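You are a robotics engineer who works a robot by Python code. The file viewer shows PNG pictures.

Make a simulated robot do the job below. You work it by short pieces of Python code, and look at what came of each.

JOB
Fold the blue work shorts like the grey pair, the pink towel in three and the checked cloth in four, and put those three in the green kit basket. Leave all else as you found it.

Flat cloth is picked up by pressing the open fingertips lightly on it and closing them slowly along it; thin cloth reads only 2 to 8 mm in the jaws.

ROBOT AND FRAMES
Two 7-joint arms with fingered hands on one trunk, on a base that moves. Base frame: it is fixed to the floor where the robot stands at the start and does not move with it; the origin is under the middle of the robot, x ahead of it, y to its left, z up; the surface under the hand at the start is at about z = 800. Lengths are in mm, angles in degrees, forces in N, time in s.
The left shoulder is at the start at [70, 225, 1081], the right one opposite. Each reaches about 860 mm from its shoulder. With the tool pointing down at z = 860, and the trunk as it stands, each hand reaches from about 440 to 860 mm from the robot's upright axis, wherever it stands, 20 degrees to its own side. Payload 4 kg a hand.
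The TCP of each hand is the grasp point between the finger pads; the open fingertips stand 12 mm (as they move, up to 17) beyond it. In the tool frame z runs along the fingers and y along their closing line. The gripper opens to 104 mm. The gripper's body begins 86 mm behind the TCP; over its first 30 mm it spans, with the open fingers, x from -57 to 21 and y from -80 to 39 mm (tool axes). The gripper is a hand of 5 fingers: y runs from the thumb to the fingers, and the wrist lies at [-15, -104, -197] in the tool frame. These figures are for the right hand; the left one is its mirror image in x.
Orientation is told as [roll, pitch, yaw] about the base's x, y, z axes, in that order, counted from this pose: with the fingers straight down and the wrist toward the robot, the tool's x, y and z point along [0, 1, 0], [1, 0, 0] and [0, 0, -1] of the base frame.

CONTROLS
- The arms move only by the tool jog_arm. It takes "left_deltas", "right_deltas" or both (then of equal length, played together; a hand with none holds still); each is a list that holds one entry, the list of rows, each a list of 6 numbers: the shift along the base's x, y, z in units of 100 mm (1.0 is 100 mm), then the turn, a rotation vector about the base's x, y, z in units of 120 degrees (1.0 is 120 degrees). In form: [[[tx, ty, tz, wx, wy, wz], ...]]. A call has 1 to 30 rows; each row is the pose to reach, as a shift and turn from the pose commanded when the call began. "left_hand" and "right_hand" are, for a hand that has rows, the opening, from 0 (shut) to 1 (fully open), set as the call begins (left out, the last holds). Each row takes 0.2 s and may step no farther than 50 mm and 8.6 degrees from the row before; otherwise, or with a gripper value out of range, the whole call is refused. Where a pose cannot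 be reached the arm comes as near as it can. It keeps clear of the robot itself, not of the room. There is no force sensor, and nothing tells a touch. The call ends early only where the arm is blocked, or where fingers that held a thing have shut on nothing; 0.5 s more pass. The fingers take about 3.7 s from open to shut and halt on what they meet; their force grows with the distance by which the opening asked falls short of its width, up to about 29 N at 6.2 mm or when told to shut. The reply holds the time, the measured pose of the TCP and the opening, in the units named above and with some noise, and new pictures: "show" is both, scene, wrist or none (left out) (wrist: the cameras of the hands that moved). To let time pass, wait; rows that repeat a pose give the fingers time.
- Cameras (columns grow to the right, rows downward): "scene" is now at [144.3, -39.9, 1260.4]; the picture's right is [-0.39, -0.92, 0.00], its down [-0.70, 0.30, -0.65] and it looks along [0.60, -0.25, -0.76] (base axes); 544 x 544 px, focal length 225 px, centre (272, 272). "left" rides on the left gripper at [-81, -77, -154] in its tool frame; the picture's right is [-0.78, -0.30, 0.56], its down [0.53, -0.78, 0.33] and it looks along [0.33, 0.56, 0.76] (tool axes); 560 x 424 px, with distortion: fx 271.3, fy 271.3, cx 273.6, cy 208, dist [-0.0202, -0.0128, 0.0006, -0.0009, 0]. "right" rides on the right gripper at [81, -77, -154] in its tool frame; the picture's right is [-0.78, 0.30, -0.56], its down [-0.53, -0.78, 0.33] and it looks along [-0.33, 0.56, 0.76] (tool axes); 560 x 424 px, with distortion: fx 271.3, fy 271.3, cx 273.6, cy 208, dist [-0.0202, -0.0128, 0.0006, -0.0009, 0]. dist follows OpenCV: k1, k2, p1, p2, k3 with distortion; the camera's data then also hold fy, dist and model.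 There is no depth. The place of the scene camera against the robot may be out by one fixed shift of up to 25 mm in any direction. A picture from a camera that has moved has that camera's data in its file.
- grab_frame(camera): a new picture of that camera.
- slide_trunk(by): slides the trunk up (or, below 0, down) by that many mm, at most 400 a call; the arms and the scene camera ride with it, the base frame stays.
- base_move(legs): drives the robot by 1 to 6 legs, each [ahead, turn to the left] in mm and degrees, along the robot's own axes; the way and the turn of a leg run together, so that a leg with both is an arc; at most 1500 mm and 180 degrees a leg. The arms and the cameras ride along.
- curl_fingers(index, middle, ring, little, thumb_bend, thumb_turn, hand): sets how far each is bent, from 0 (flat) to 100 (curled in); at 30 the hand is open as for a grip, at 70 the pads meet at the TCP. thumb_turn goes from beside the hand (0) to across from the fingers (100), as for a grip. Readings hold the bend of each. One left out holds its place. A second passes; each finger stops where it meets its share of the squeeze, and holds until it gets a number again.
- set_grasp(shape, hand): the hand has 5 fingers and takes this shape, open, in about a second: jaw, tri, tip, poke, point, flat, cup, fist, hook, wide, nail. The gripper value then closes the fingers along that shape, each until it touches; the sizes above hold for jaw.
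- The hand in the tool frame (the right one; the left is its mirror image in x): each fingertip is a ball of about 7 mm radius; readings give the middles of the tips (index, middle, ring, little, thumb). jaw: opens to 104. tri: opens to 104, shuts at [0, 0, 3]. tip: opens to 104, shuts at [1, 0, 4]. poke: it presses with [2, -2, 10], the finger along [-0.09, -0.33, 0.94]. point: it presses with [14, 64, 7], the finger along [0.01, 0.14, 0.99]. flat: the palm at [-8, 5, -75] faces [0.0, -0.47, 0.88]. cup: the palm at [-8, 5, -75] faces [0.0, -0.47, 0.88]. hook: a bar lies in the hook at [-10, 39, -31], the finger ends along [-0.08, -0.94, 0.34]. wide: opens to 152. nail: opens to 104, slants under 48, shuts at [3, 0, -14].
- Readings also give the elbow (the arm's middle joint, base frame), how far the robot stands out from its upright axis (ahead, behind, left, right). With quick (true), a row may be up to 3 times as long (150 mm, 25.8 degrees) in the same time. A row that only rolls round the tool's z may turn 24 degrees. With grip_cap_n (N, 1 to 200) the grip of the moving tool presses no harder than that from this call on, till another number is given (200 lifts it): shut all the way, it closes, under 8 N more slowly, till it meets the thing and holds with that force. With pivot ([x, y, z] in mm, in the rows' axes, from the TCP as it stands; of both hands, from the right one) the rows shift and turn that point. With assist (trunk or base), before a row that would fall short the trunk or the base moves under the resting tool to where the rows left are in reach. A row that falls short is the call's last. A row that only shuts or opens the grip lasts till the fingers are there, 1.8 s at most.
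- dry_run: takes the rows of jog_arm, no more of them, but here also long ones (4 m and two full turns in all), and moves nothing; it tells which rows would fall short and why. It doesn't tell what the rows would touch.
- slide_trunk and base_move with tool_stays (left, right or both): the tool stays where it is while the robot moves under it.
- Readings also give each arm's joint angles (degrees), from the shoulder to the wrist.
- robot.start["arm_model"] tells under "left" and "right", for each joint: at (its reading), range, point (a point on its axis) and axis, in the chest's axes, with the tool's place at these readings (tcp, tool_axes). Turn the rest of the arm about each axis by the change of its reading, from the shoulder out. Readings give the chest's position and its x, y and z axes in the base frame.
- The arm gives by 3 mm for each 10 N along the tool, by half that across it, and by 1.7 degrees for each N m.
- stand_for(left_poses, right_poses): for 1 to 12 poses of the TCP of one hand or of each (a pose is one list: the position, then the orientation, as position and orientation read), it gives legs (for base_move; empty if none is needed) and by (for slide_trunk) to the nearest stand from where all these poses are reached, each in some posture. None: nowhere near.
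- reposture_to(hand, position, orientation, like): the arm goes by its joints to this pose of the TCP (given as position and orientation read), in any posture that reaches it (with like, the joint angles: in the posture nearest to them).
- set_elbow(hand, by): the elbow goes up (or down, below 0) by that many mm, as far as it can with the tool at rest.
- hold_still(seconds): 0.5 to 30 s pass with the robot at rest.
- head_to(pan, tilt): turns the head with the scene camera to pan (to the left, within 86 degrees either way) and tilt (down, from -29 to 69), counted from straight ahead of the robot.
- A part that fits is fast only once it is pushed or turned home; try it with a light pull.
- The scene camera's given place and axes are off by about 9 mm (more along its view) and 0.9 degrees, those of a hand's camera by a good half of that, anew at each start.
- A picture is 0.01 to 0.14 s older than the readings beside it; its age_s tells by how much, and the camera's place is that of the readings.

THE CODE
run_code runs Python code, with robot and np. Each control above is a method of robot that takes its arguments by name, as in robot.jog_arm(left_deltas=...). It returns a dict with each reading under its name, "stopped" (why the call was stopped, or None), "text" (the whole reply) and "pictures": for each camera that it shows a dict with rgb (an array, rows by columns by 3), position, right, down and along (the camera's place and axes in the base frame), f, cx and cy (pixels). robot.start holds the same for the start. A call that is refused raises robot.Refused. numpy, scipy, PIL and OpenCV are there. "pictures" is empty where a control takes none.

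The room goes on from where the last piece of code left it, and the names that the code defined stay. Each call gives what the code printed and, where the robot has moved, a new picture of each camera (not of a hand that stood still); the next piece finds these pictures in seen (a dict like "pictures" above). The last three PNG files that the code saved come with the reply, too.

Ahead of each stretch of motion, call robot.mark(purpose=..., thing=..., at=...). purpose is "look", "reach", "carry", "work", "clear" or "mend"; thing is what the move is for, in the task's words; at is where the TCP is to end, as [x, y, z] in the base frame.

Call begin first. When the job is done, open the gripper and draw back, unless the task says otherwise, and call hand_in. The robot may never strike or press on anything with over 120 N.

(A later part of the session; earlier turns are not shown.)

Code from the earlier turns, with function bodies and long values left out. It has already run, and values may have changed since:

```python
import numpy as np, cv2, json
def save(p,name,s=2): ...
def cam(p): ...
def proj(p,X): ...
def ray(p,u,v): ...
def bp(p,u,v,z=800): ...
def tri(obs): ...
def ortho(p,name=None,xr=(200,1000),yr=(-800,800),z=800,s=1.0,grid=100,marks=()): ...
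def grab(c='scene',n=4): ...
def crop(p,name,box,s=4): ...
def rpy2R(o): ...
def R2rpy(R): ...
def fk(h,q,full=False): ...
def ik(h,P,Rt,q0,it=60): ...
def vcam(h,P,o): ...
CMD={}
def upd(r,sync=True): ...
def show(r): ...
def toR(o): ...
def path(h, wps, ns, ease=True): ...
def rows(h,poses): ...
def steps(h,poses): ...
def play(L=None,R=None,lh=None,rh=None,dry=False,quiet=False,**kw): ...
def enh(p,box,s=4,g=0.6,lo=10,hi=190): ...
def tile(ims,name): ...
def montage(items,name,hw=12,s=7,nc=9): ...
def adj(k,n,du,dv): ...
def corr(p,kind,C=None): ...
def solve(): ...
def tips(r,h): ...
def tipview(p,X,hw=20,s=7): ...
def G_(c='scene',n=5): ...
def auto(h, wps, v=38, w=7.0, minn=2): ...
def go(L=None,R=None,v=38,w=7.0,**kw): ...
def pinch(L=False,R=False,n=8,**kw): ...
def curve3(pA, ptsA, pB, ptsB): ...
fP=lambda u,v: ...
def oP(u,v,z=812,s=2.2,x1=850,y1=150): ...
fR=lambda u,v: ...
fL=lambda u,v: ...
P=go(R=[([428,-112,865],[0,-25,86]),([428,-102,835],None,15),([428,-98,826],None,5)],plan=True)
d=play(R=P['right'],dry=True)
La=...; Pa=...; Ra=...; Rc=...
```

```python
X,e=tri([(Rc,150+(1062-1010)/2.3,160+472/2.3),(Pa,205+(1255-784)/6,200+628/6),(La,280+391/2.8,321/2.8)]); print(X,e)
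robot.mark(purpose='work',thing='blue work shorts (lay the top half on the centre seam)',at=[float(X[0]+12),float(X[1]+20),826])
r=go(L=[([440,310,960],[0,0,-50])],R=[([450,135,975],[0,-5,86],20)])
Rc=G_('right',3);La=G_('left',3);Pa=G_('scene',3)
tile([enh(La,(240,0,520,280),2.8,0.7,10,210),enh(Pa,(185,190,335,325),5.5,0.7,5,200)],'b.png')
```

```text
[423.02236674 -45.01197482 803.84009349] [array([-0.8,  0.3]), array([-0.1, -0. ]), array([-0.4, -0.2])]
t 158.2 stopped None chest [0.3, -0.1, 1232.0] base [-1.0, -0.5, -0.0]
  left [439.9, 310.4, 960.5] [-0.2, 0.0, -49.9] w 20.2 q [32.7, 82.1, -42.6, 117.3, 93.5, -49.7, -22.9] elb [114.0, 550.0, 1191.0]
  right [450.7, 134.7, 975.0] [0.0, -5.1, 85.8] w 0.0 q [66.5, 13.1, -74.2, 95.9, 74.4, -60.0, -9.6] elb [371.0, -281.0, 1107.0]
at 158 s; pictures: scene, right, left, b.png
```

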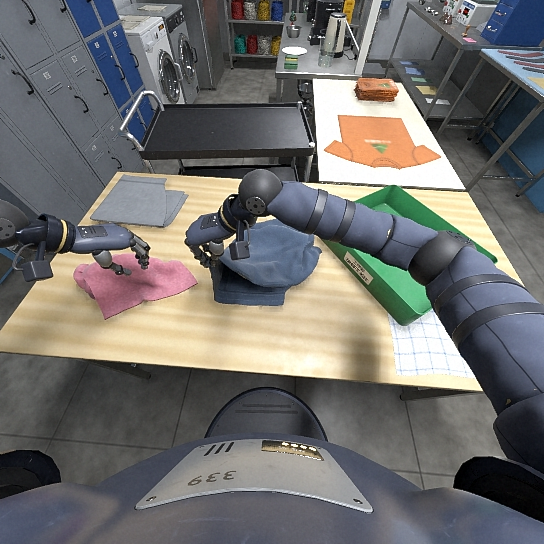

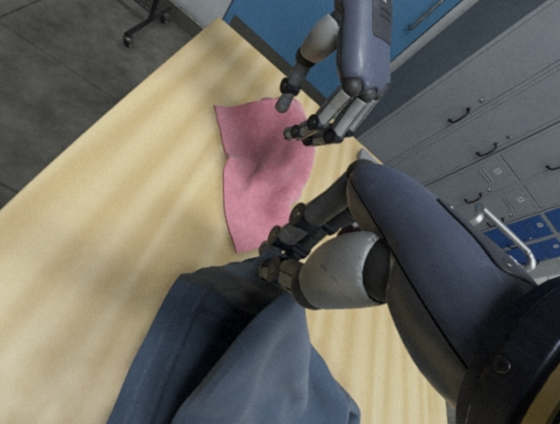

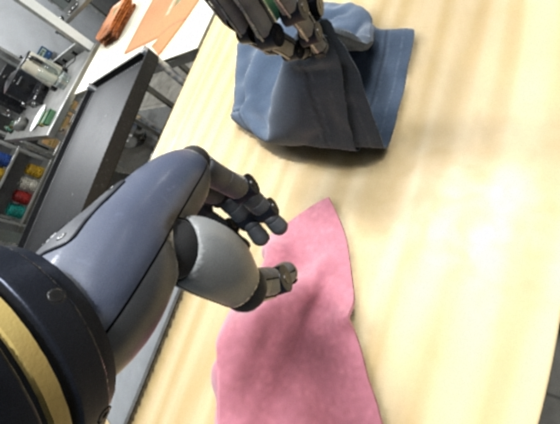

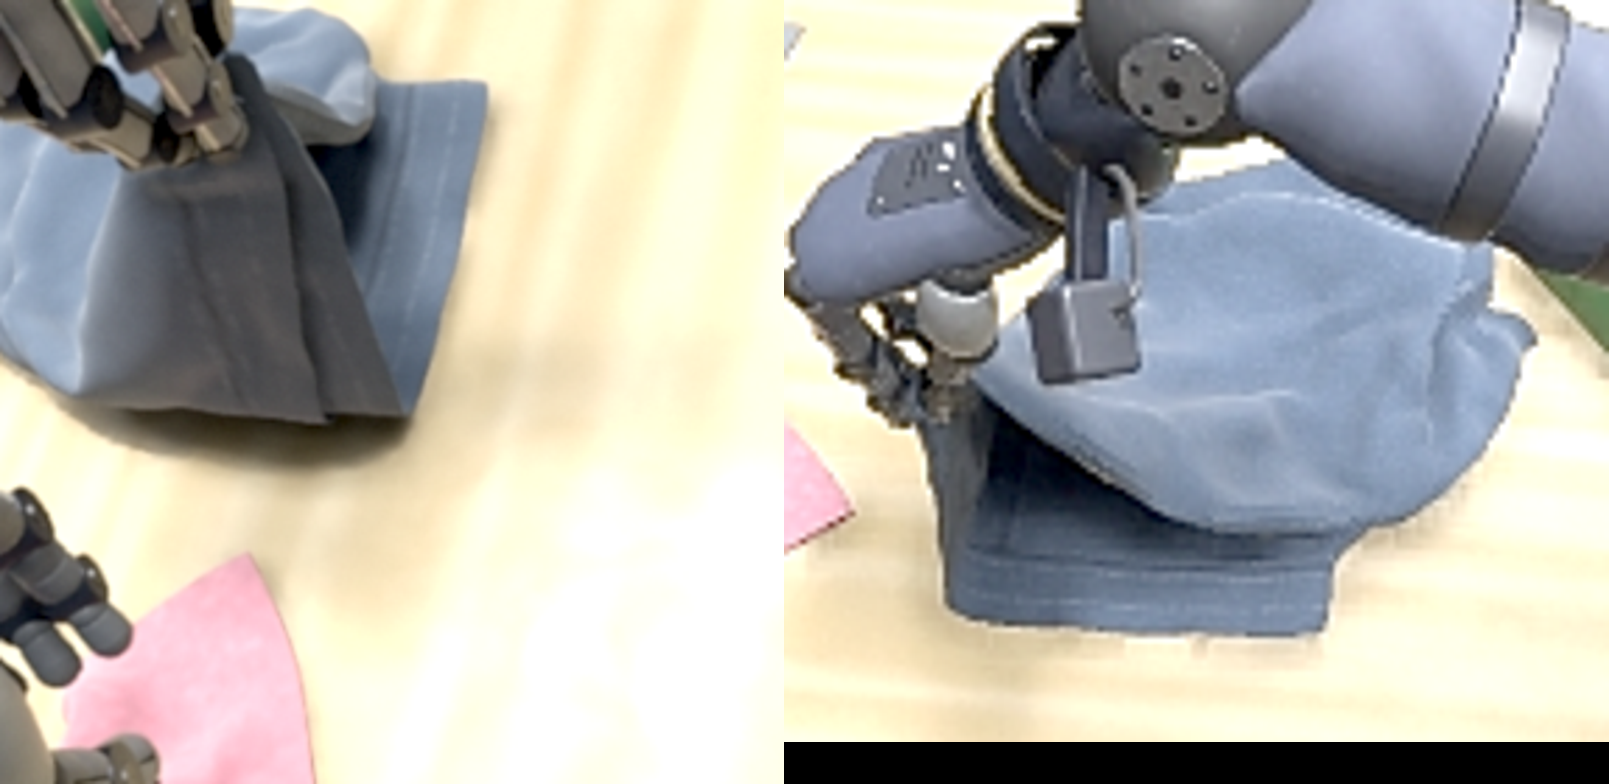

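```python
r=go(L=[([440,290,955],None),([440,270,945],None),([440,250,935],None),([440,235,930],[0,0,-40])],R=[([445,70,955],[0,-15,86],22),([441,15,910],[0,-25,86],20),([439,-14,865],[0,-33,86],16),([438,-22,828],[0,-36,86],12)])
Rc=G_('right',3);La=G_('left',3);Pa=G_('scene',3)
tile([enh(La,(280,0,520,240),3.2,0.7,10,210),enh(Rc,(130,130,400,380),3,0.6,5,200)],'a.png'); ortho(Pa,'b.png',z=812,s=2.2,xr=(360,850),yr=(-230,200),grid=50)
```

```text
t 161.7 stopped None chest [-0.1, -0.0, 1231.2] base [-1.0, -0.5, -0.0]
  left [439.3, 235.3, 930.6] [0.2, -0.1, -40.2] w 20.2 q [32.1, 70.6, -45.7, 125.7, 63.8, -53.4, 9.8] elb [147.0, 532.0, 1135.0]
  right [437.5, -21.9, 827.6] [-0.2, -36.2, 86.2] w 0.0 q [25.9, 37.1, -53.2, 90.5, 118.9, -44.5, -86.7] elb [200.0, -411.0, 991.0]
at 162 s; pictures: scene, right, left, a.png, b.png
```

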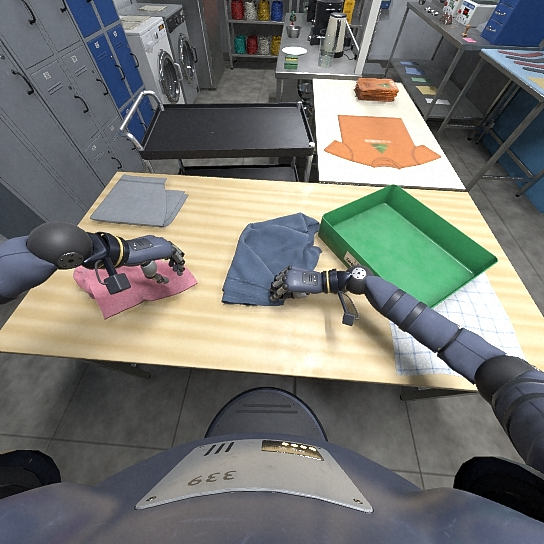

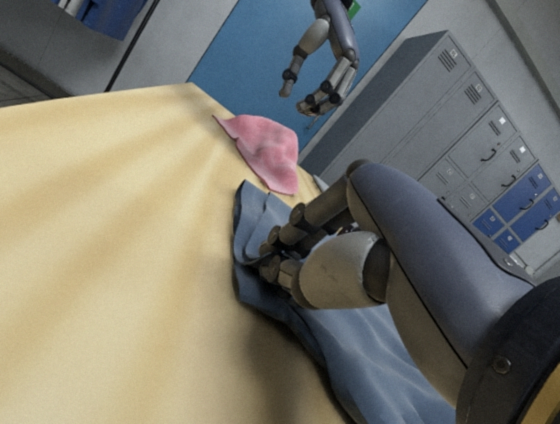

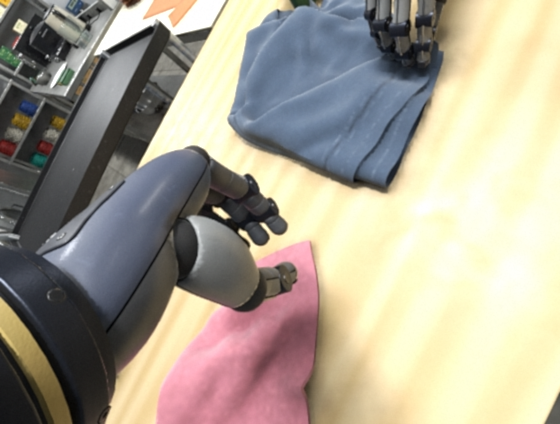

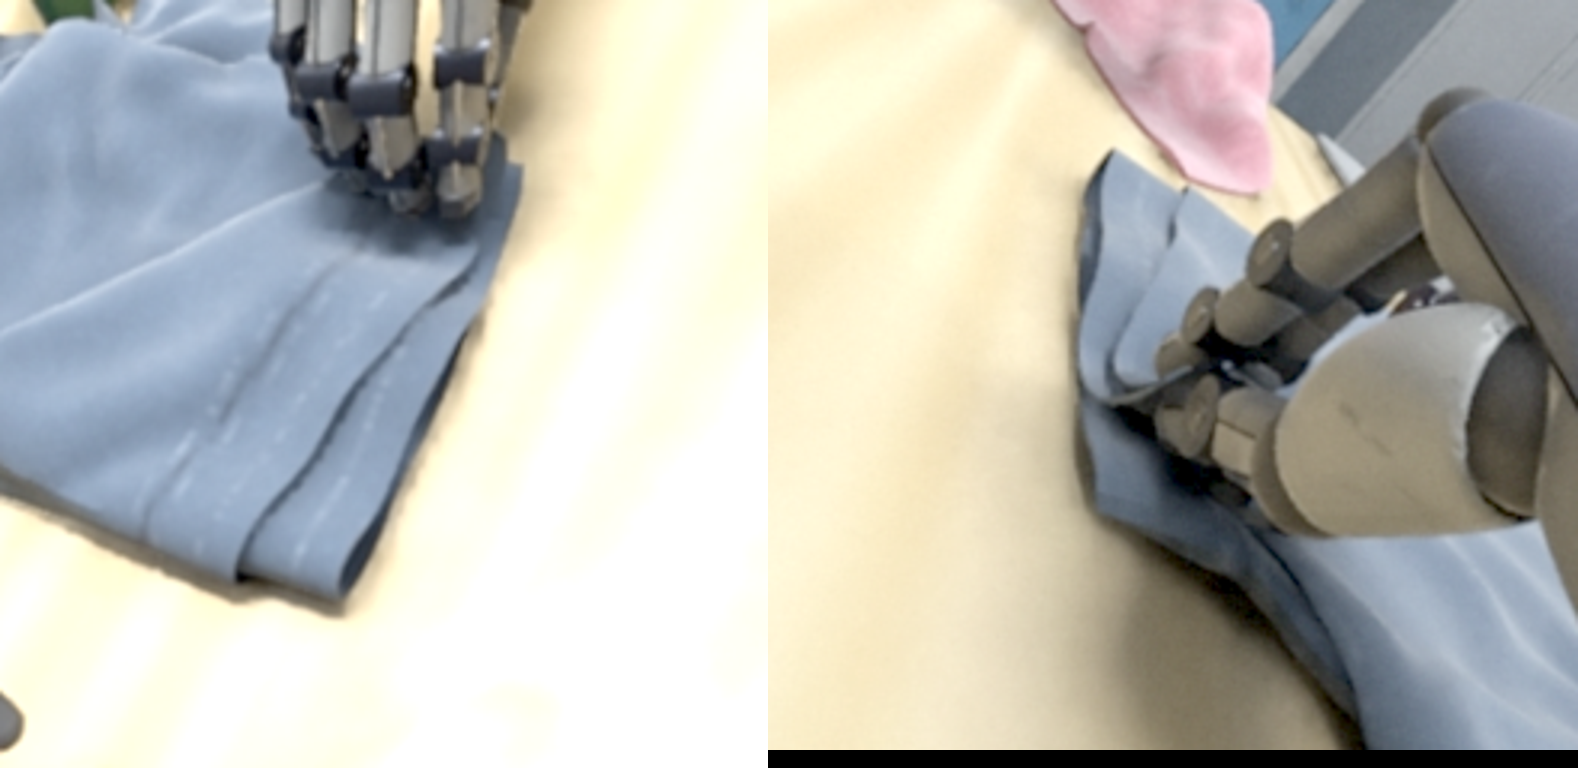

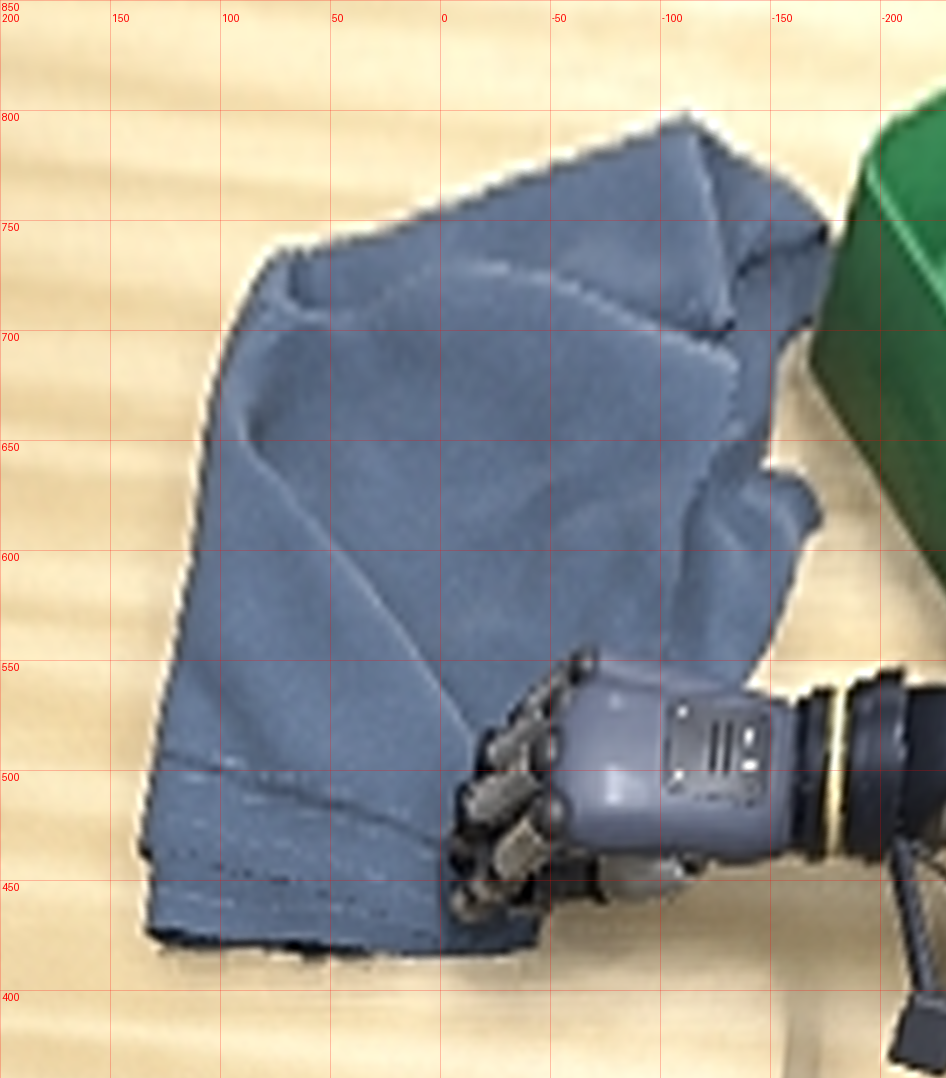

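```python
robot.mark(purpose='clear',thing='blue work shorts (top waist corner)',at=[440,-80,850])
r=play(R=path('right',[([438,-26,832],None),([438,-60,836],None)],[3,4],ease=False),rh=0.25,quiet=True)
robot.mark(purpose='reach',thing='blue work shorts (doubled waist)',at=[468,-27,816])
r=go(L=[([460,200,925],[-3,0,-35]),([475,150,915],[-7,0,-31])],R=[([440,-85,870],[0,-25,70],20),([462,-70,915],[7,0,13])],lh=0.7,rh=0.65)
Rc=G_('right',3);La=G_('left',3);Pa=G_('scene',3)
ortho(La,'a.png',z=810,s=2.5,xr=(370,700),yr=(-180,200),grid=50); ortho(Rc,'b.png',z=810,s=2.5,xr=(370,700),yr=(-180,200),grid=50)
```

```text
t 166.3 stopped None chest [0.3, 0.2, 1231.1] base [-1.0, -0.5, -0.0]
  left [474.6, 150.1, 915.0] [-6.9, 0.3, -31.3] w 73.8 q [37.4, 51.8, -49.8, 119.5, 52.3, -63.5, 26.5] elb [212.0, 475.0, 1067.0]
  right [462.6, -69.9, 915.5] [7.3, -0.1, 12.9] w 65.5 q [34.2, 33.5, -51.7, 124.1, 26.0, -83.9, 52.6] elb [240.0, -394.0, 1003.0]
at 166 s; pictures: scene, right, left, a.png, b.png
```

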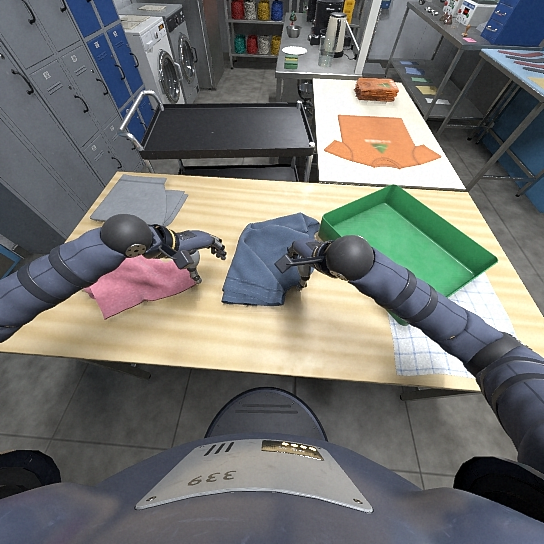

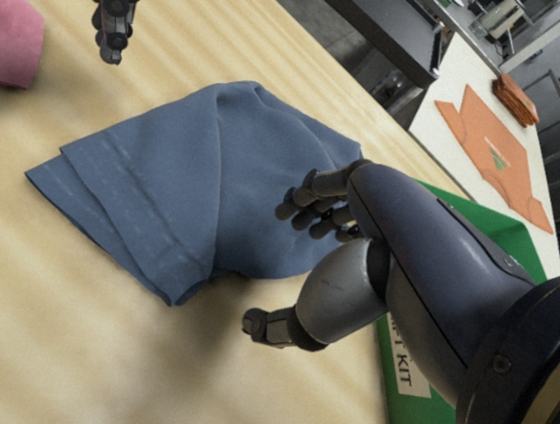

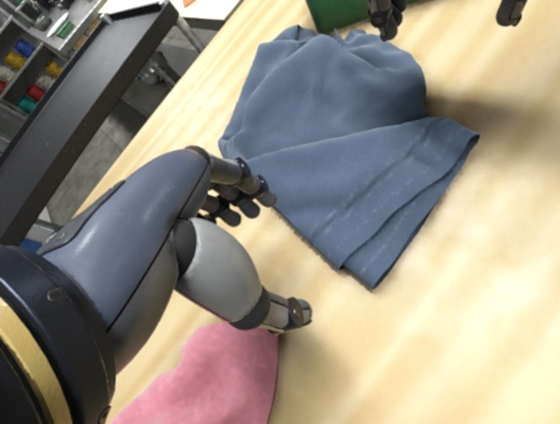

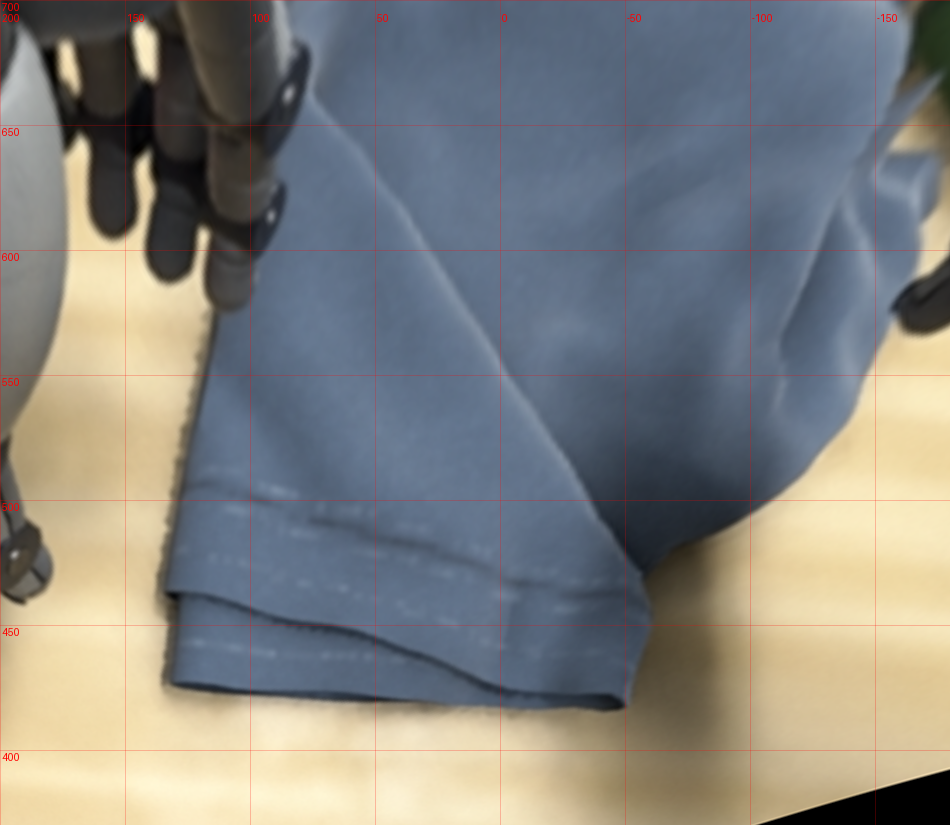

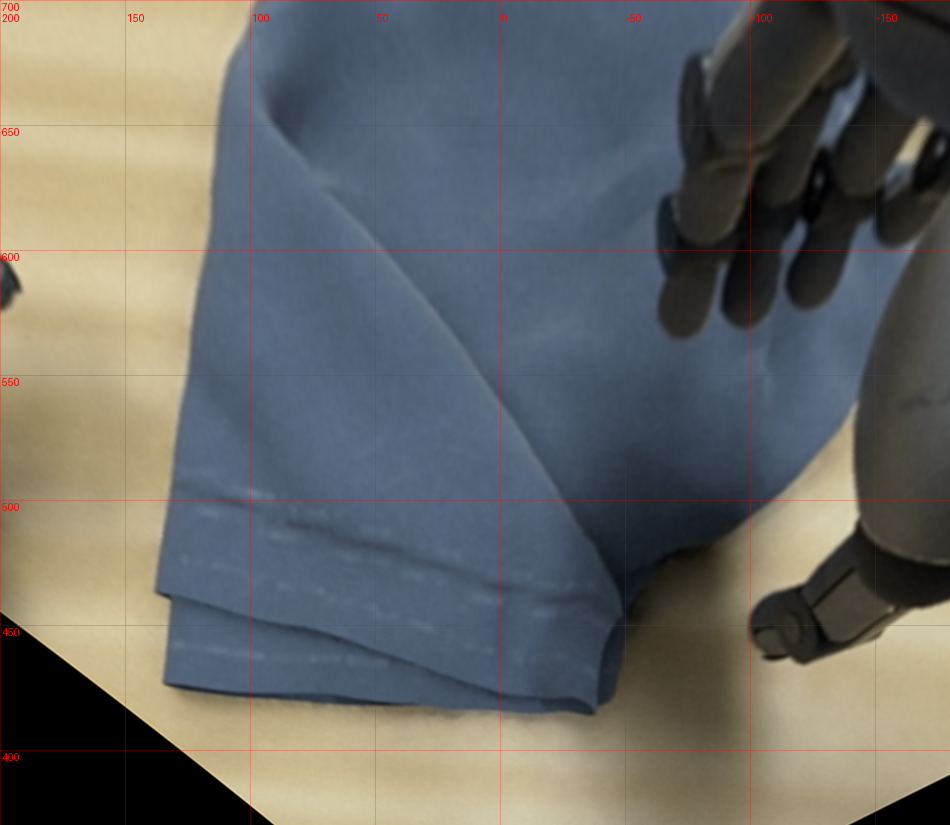

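```python
P=go(L=[([486,101,860],[-7,0,-29]),([486,100,830],None,15),([486,100,816],None,5)],R=[([467,-23,860],[7,0,13]),([467,-22,830],None,15),([467,-22,816],None,5)],plan=True)
d=play(P['left'],P['right'],dry=True)
if 'every row is in reach' in d['text']:
    r=play(P['left'],P['right']); print(tips(r,'left').round(),tips(r,'right').round())
    Ra=G_('right',2);La=G_('left',2)
    r=pinch(True,True,n=2)
    Rb=G_('right',2);Lb=G_('left',2)
    tile([enh(x,(170,130,400,380),3.2,0.7,5,200) for x in (La,Lb)],'a.png'); tile([enh(x,(140,130,370,380),3.2,0.6,5,200) for x in (Ra,Rb)],'b.png')
```

```text
L steps [38.6  1.1]
R steps [37.7  0. ]
every row is in reach
left fingertips at the last pose, as now bent (base frame): [[519.0, 73.0, 813.0], [529.0, 88.0, 811.0], [537.0, 103.0, 813.0], [546.0, 116.0, 825.0], [446.0, 122.0, 813.0]]
right fingertips at the last pose, as now bent (base frame): [[506.0, -7.0, 813.0], [509.0, -23.0, 811.0], [513.0, -39.0, 812.0], [519.0, -55.0, 824.0], [426.0, -31.0, 813.0]]
t 168.2 stopped None chest [-0.6, -0.1, 1230.9] base [-1.0, -0.5, -0.0]
  left [485.6, 99.7, 817.7] [-6.8, 0.0, -29.2] w 73.8 q [31.2, 39.9, -55.9, 107.8, 36.5, -56.5, 29.5] elb [216.0, 424.0, 1011.0]
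  right [467.4, -21.8, 818.1] [7.1, -0.4, 13.1] w 65.2 q [28.8, 25.9, -59.7, 109.9, 13.2, -72.0, 54.4] elb [225.0, -354.0, 969.0]
[[520.  73. 815.]
 [529.  87. 812.]
 [537. 103. 815.]
 [546. 116. 827.]
 [445. 121. 814.]] [[506.  -6. 816.]
 [510. -23. 813.]
 [513. -39. 814.]
 [520. -55. 825.]
 [427. -31. 814.]]
t 171.8 stopped None chest [-0.7, -0.2, 1230.8] base [-1.0, -0.5, -0.0]
  left [485.5, 99.7, 817.7] [-6.7, 0.1, -29.2] w 0.0 q [31.3, 39.9, -56.0, 107.8, 36.6, -56.6, 29.4] elb [217.0, 424.0, 1011.0]
  right [468.2, -21.6, 819.9] [7.2, -0.5, 13.1] w 5.8 q [28.9, 25.9, -59.6, 110.0, 13.3, -72.1, 54.4] elb [226.0, -354.0, 969.0]
left [[-6.6, 3.4, 4.9], [9.8, 5.1, 4.5], [27.1, 0.8, 1.3], [42.2, 1.8, -12.4], [-1.6, -7.7, 3.4]]
right [[8.0, 14.7, 4.0], [-10.2, 11.2, 4.6], [-25.9, 5.9, 0.6], [-41.6, 7.5, -11.7], [0.7, -7.5, 2.3]]
at 172 s; pictures: scene, right, left, a.png, b.png
```

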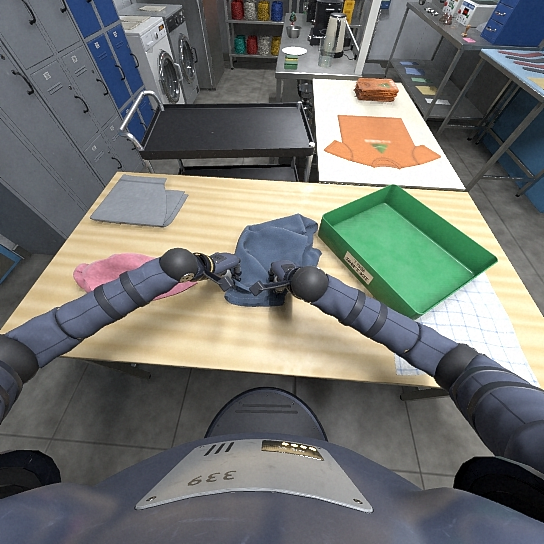

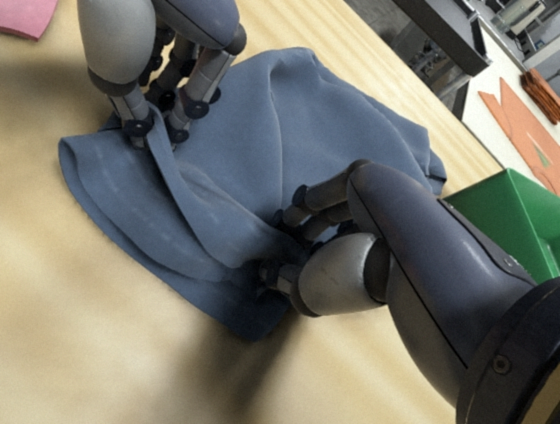

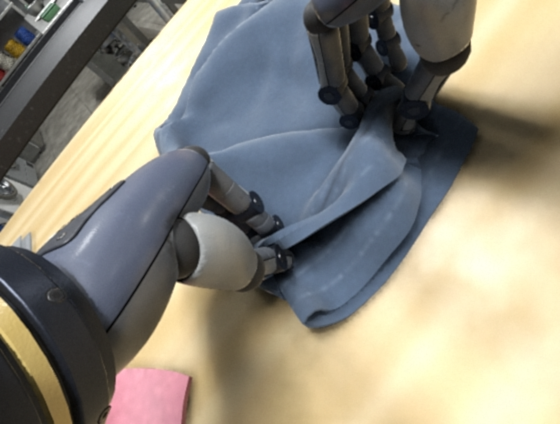

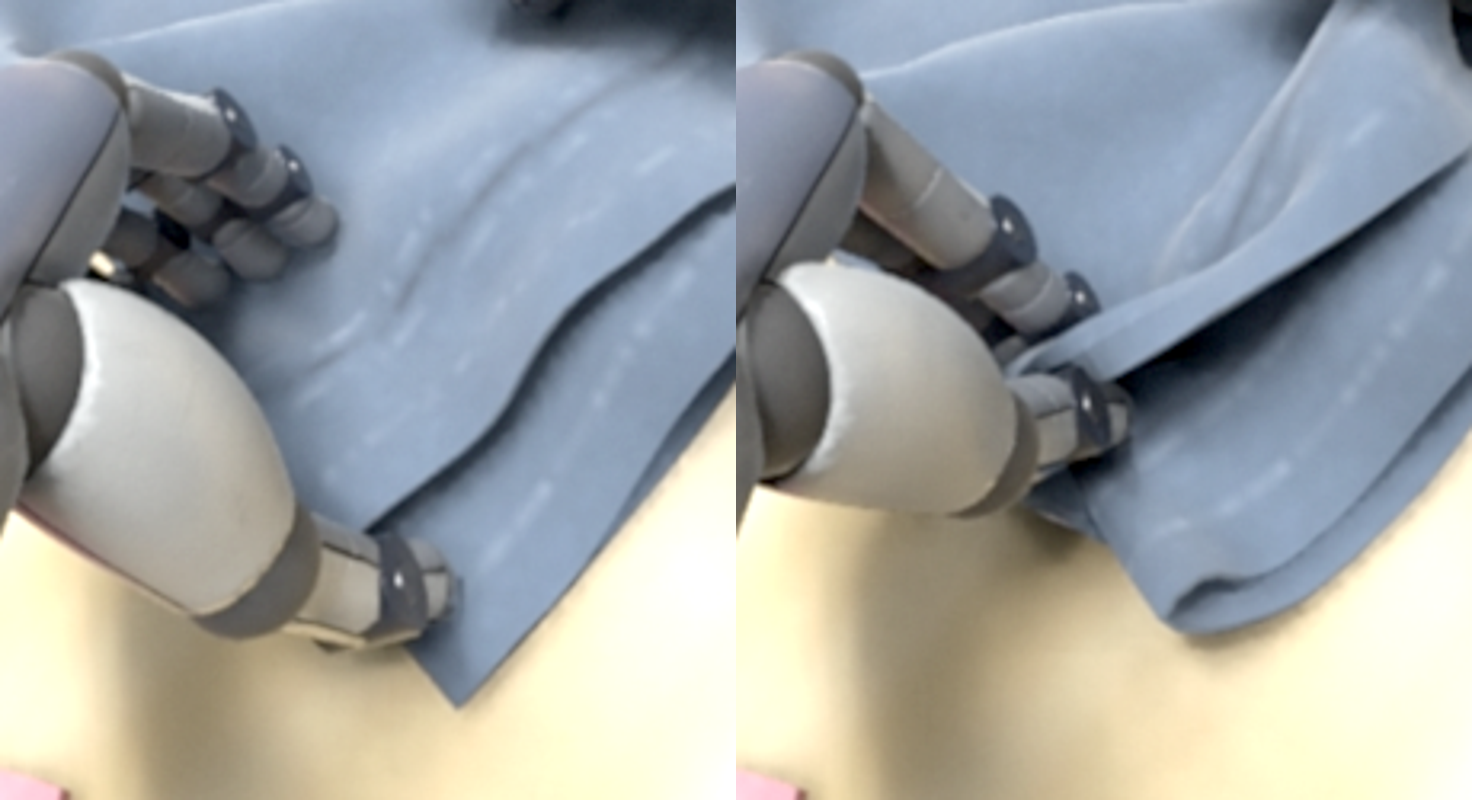

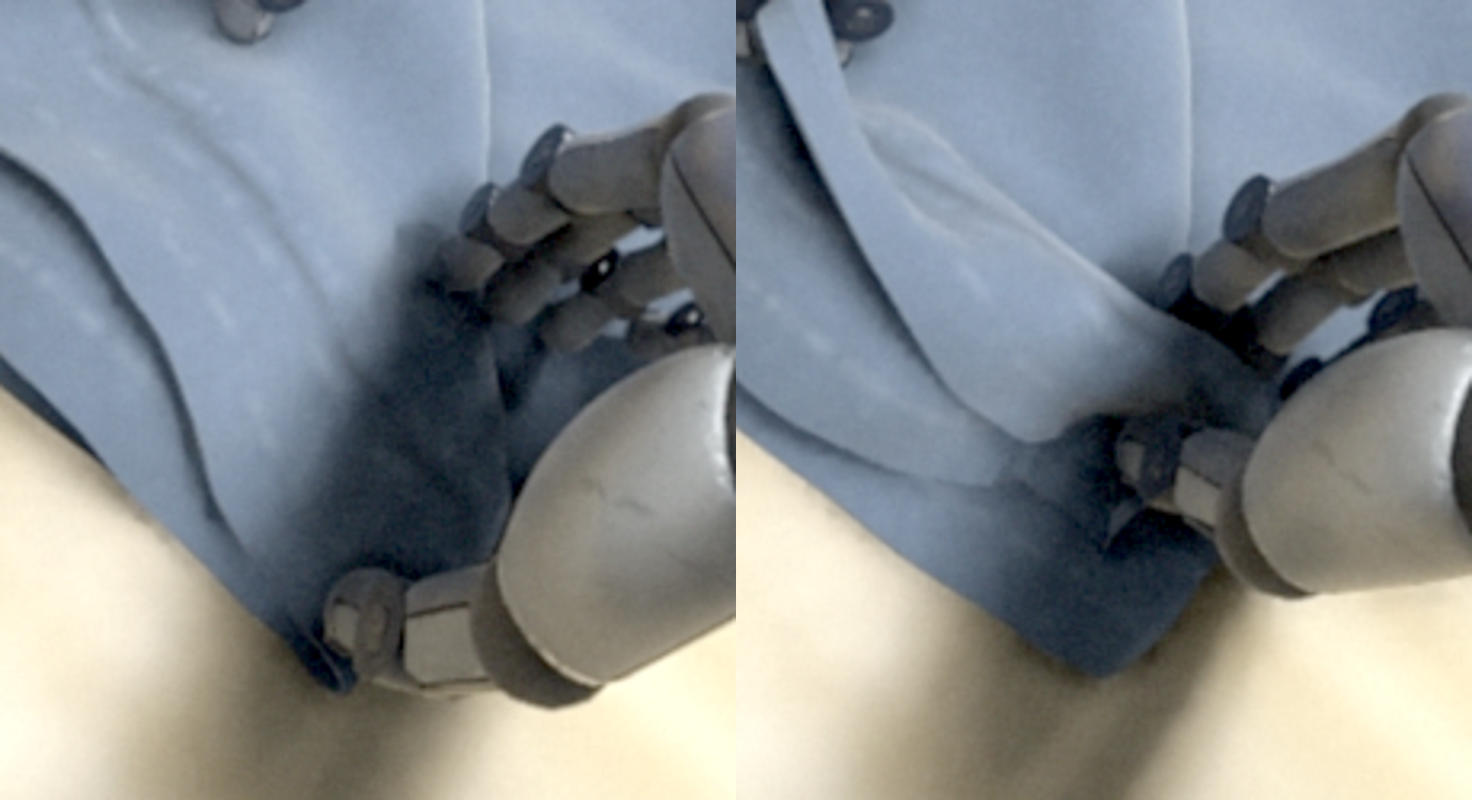

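```python
robot.mark(purpose='mend',thing='blue work shorts (grip the waist anew with all layers)',at=[460,-22,816])
r=play(L=[(CMD['left'][0]+[0,0,1.5],CMD['left'][1])]*2,R=[(CMD['right'][0]+[0,0,1.5],CMD['right'][1])]*2,lh=0.7,rh=0.63,quiet=True)
r=play(L=[CMD['left']]*4,R=[CMD['right']]*4,quiet=True) if r['left_width']<65 else r
r=go(L=[([470,112,875],None,15)],R=[([455,-30,875],None,15)],lh=0.8,rh=0.75)
Rc=G_('right',3);La=G_('left',3);Pa=G_('scene',3)
ortho(La,'a.png',z=810,s=2.5,xr=(370,700),yr=(-180,200),grid=50); ortho(Rc,'b.png',z=810,s=2.5,xr=(370,700),yr=(-180,200),grid=50)
```

```text
t 174.0 stopped None chest [0.2, 0.0, 1230.6] base [-1.0, -0.5, -0.0]
  left [469.7, 112.7, 875.3] [-6.8, 0.2, -29.2] w 81.4 q [33.6, 44.8, -52.8, 117.7, 41.0, -63.7, 32.1] elb [216.0, 446.0, 1033.0]
  right [455.5, -29.9, 874.7] [7.1, -0.1, 13.0] w 78.5 q [32.2, 27.7, -57.7, 119.0, 17.9, -81.5, 55.2] elb [239.0, -364.0, 983.0]
at 174 s; pictures: scene, right, left, a.png, b.png
```

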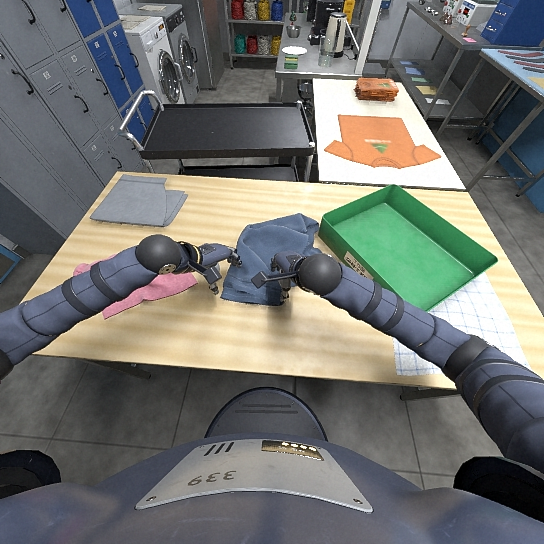

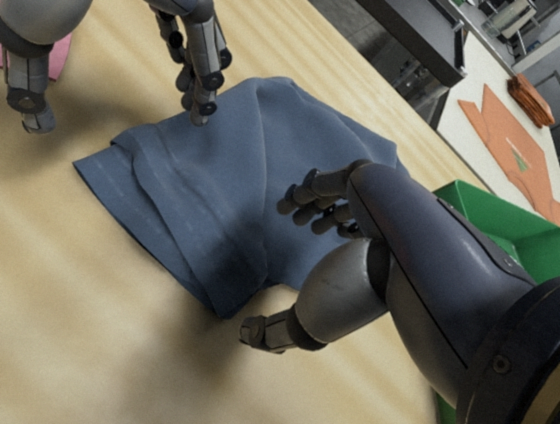

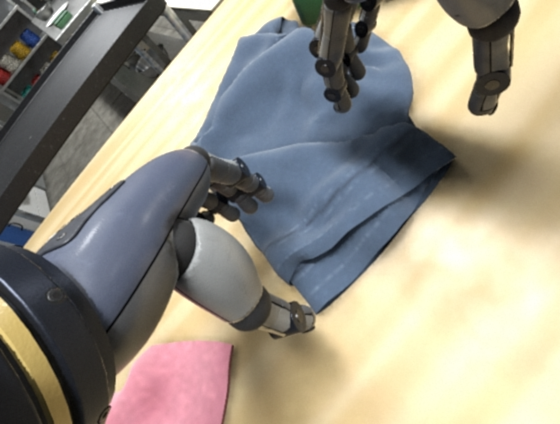

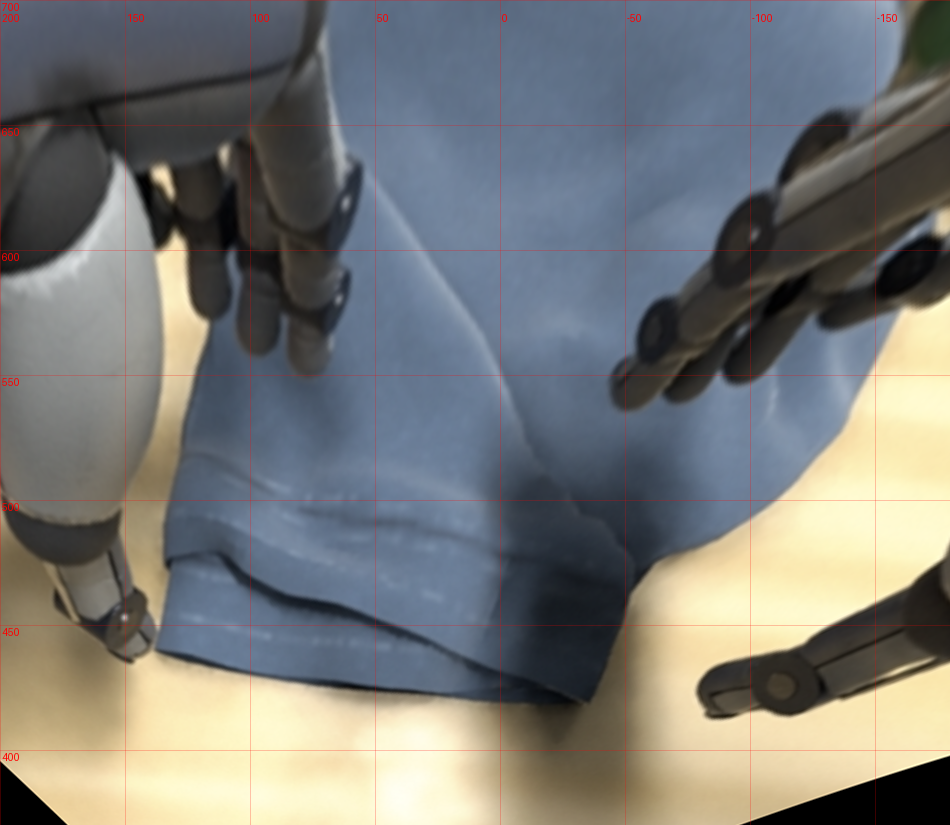

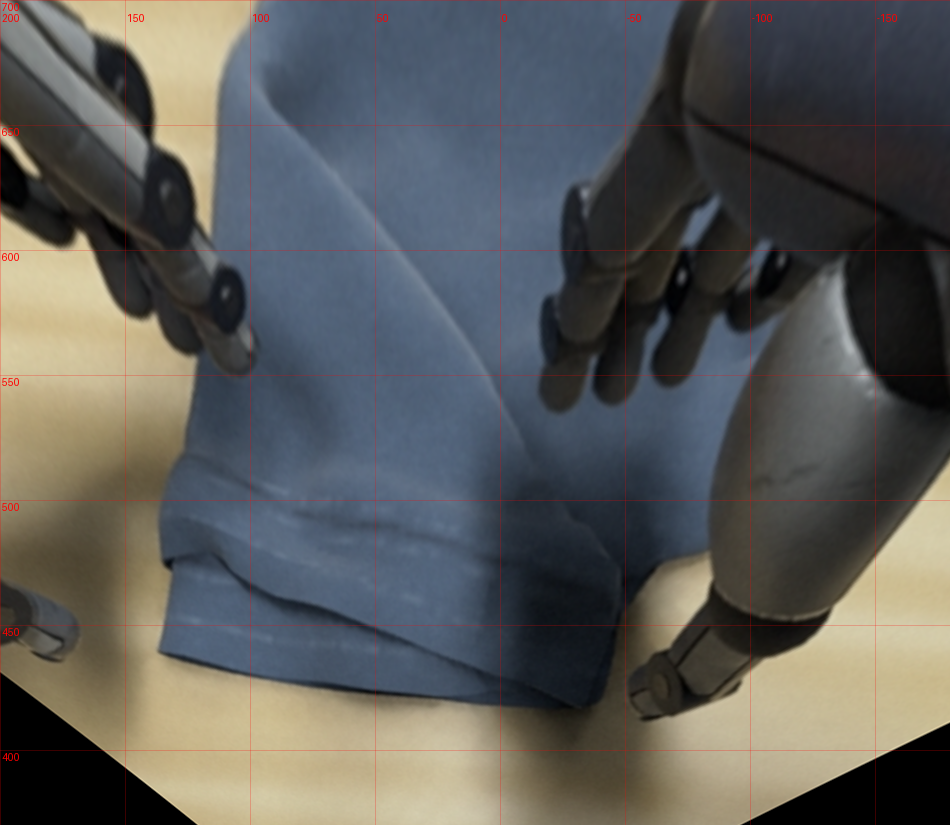

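```python
TZ=800.5
def scoop_poses(h,F,yaw,w0,roll=0,zf=812.0,zt=807.0,cap=14,yaw1=None,rate=28.0,extra=1):
    # the middle fingertip stays at F (x,y,zf); the thumb slides along the table toward it as the hand shuts
    sx=11.0 if h=='left' else -11.0; out=[]; n=int(np.ceil((w0-4)/rate/0.2))+extra
    for k in range(n+1):
        w=max(w0-rate*0.2*k,4.0); f=np.array([sx,w/2+7,4.5]); t=np.array([0,-w/2-8,3.0])
        ya=yaw if yaw1 is None else yaw+(yaw1-yaw)*min(1,k/(n-extra))**2
        ths=np.arange(5,-cap-0.01,-0.1); dz=[(rpy2R([roll,a,ya])@(t-f))[2] for a in ths]
        th=ths[np.argmin(np.abs(np.array(dz)-(zt-zf)))]
        Rm=rpy2R([roll,th,ya]); out.append((np.array([F[0],F[1],zf])-Rm@f,Rm))
    return out
def thumb_of(pose,w): return pose[0]+pose[1]@np.array([0,-w/2-8,3.0])
S=scoop_poses('right',(499,-24),8,76,roll=2,zf=811.8,zt=806.8)
print(S[0][0].round(1),R2rpy(S[0][1]).round(1),thumb_of(S[0],76).round(1),S[-1][0].round(1),R2rpy(S[-1][1]).round(1),len(S))
P=go(L=[([465,175,890],None),(None,None)],R=[(S[0][0]+[0,0,14],S[0][1],18),(S[0][0],None,5)],plan=True)
d=play(P['left'],P['right'],dry=True)
if 'every row is in reach' in d['text']:
    r=play(P['left'],P['right'],rh=76/104); print(tips(r,'right').round(1))
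    Ra=G_('right',2)
    r=play(R=S[1:],rh=0.0); print(r['right_fingertips'])
    Rb=G_('right',2);Lb=G_('left',2)
    tile([enh(x,(140,130,370,380),3.2,0.6,5,200) for x in (Ra,Rb)],'b.png'); enh(Lb,(280,40,560,320),3.2,0.7,5,200).save('a.png')
```

```text
[452.7 -19.6 813.3] [ 2.  -4.3  8. ] [407.5 -25.8 806.9] [487.7 -14.6 814.4] [  2. -14.   8.] 15
L steps [30.3  0. ]
R steps [20.9  3.2]
every row is in reach
left fingertips at the last pose, as now bent (base frame): [[504.0, 146.0, 887.0], [512.0, 160.0, 885.0], [521.0, 176.0, 887.0], [527.0, 190.0, 900.0], [421.0, 199.0, 887.0]]
right fingertips at the last pose, as now bent (base frame): [[498.0, -7.0, 813.0], [500.0, -24.0, 812.0], [502.0, -41.0, 816.0], [504.0, -55.0, 829.0], [406.0, -26.0, 807.0]]
t 175.5 stopped None chest [-0.3, 0.1, 1230.7] base [-1.0, -0.5, -0.0]
  left [464.0, 175.1, 890.0] [-6.8, 0.2, -29.2] w 81.4 q [31.7, 55.9, -48.6, 119.9, 50.3, -58.3, 26.7] elb [185.0, 490.0, 1070.0]
  right [453.1, -19.2, 815.0] [1.9, -4.6, 8.0] w 77.4 q [26.5, 23.4, -64.0, 112.4, -0.7, -78.9, 61.3] elb [216.0, -340.0, 957.0]
[[496.7  -6.8 815.1]
 [499.7 -23.7 814.6]
 [500.9 -40.9 818. ]
 [503.7 -54.8 831.4]
 [408.  -25.1 808.7]]
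t 178.7 stopped None chest [-0.3, 0.2, 1230.9] base [-1.0, -0.5, -0.0]
  left [464.2, 175.2, 890.4] [-6.8, 0.2, -29.2] w 81.4 q [31.7, 55.9, -48.6, 119.9, 50.3, -58.3, 26.6] elb [185.0, 490.0, 1070.0]
  right [488.6, -14.2, 818.4] [2.2, -14.4, 7.8] w 1.8 q [26.3, 23.3, -65.1, 108.8, -10.5, -70.7, 65.1] elb [215.0, -339.0, 957.0]
[[7.1, 4.8, 5.3], [-12.0, 1.6, 4.5], [-28.1, -1.2, -0.7], [-42.9, 1.8, -13.1], [0.6, -21.4, 4.6]]
at 179 s; pictures: scene, right, left, b.png, a.png
```

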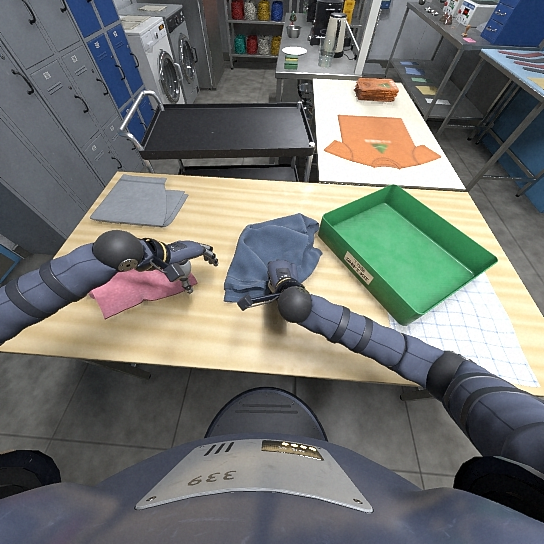

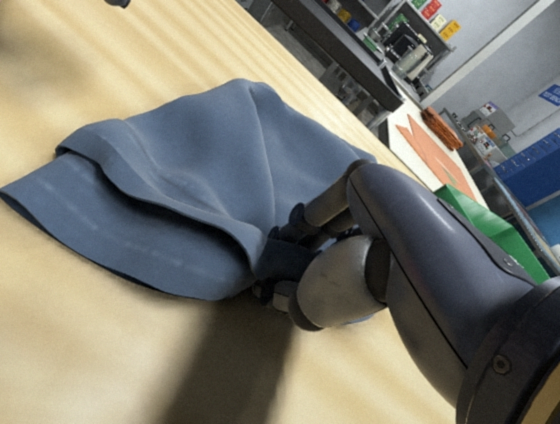

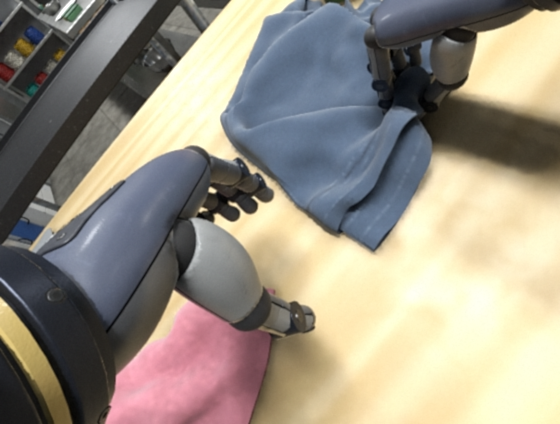

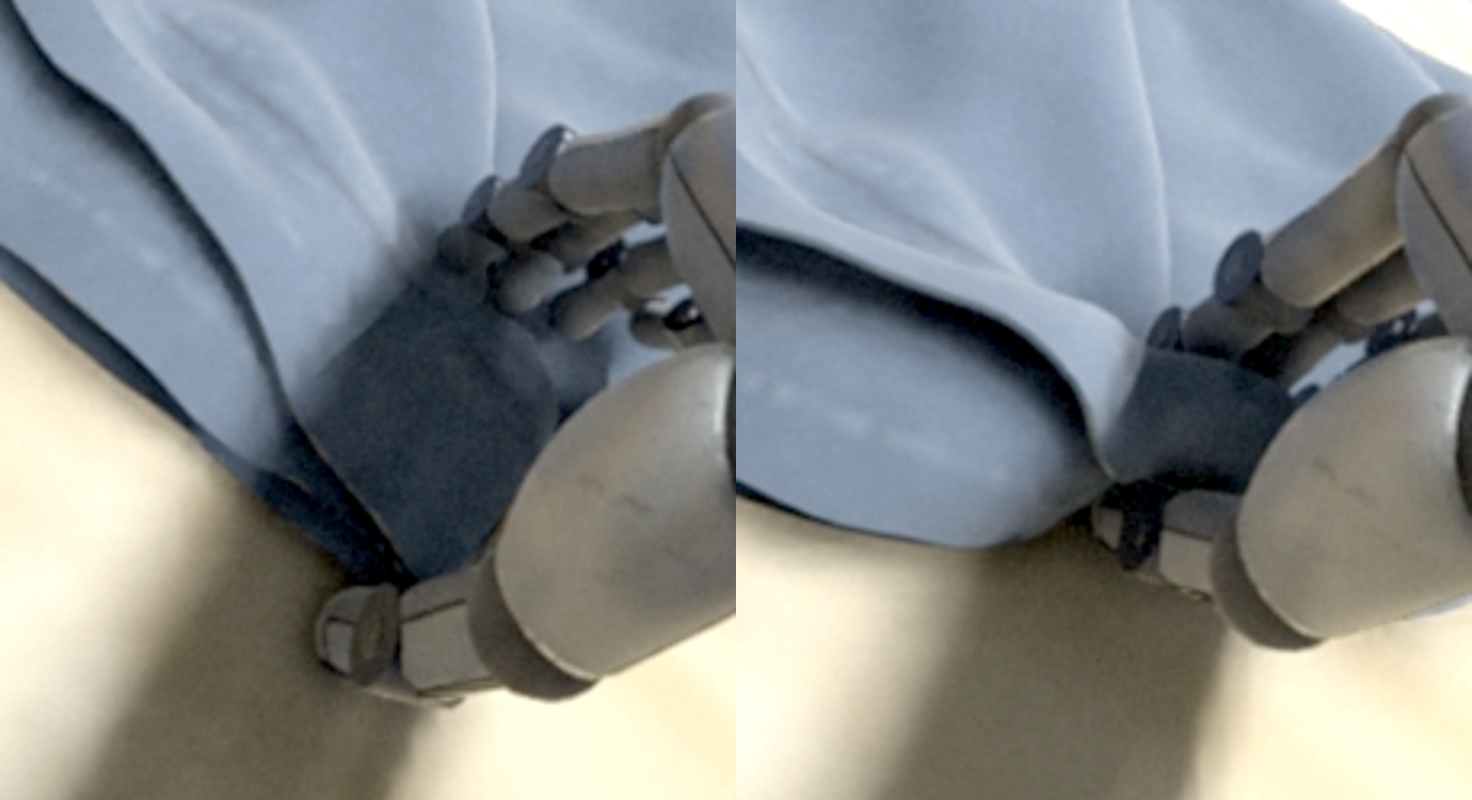

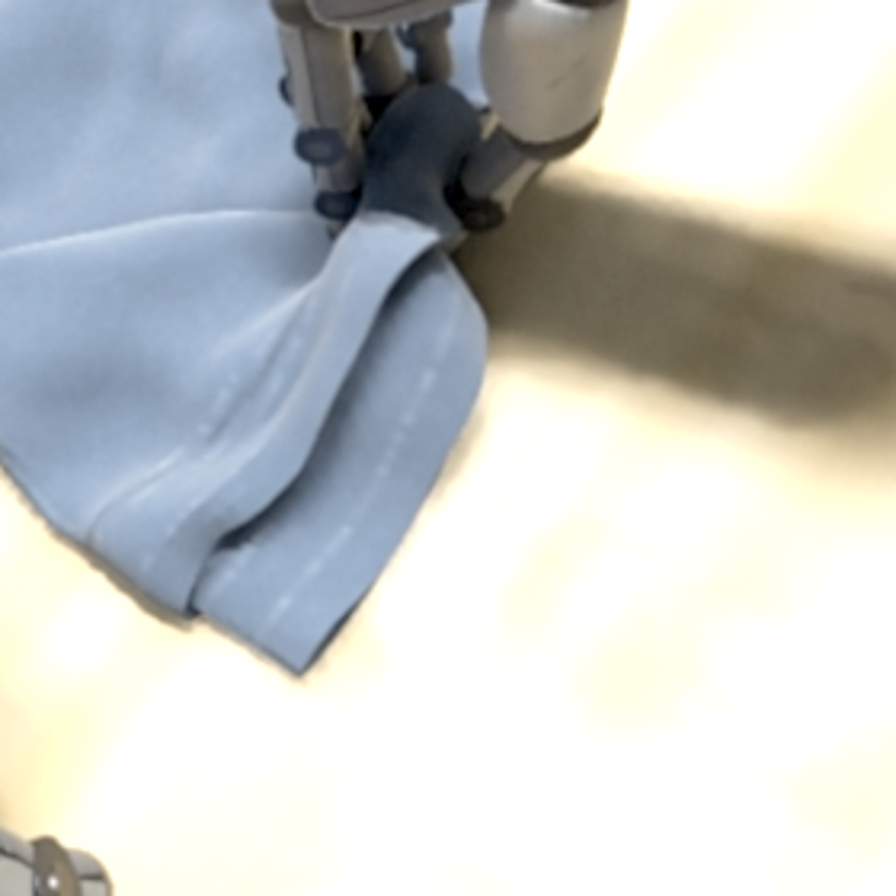

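```python
for nm,(u,v) in dict(corner=(280+301/3.2,40+676/3.2),front=(280+190/3.2,40+612/3.2),fold=(280+5/3.2,40+455/3.2),edge=(280+400/3.2,40+535/3.2)).items(): print(nm,bp(Lb,u,v,809).round())
S=scoop_poses('left',(522,108),-16,80,roll=-4,zf=812.8,zt=807.5)
print(S[0][0].round(1),R2rpy(S[0][1]).round(1),thumb_of(S[0],80).round(1),S[-1][0].round(1),R2rpy(S[-1][1]).round(1),len(S))
P=go(L=[(S[0][0]+[0,0,45],S[0][1]),(S[0][0]+[0,0,12],None,18),(S[0][0],None,5)],R=[([488,-16,819],[8,-14,36]),(None,None),(None,None)],plan=True)
d=play(P['left']+S[1:],P['right'],dry=True)
```

```text
corner [429. 128. 809.]
front [466. 129. 809.]
fold [559. 115. 809.]
edge [429.  80. 809.]
[473.6 110.8 814.3] [ -4.   -4.6 -16. ] [427.8 123.7 807.4] [509.4 100.5 815.7] [ -4. -14. -16.] 16
L steps [20.9  3.1]
R steps [1.5 6.5]
every row is in reach
left fingertips at the last pose, as now bent (base frame): [[554.0, 81.0, 824.0], [559.0, 97.0, 823.0], [563.0, 114.0, 826.0], [563.0, 130.0, 839.0], [464.0, 113.0, 801.0]]
right fingertips at the last pose, as now bent (base frame): [[487.0, -7.0, 816.0], [497.0, -22.0, 813.0], [504.0, -39.0, 815.0], [514.0, -52.0, 826.0], [474.0, -24.0, 812.0]]
at 179 s; pictures: scene
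```

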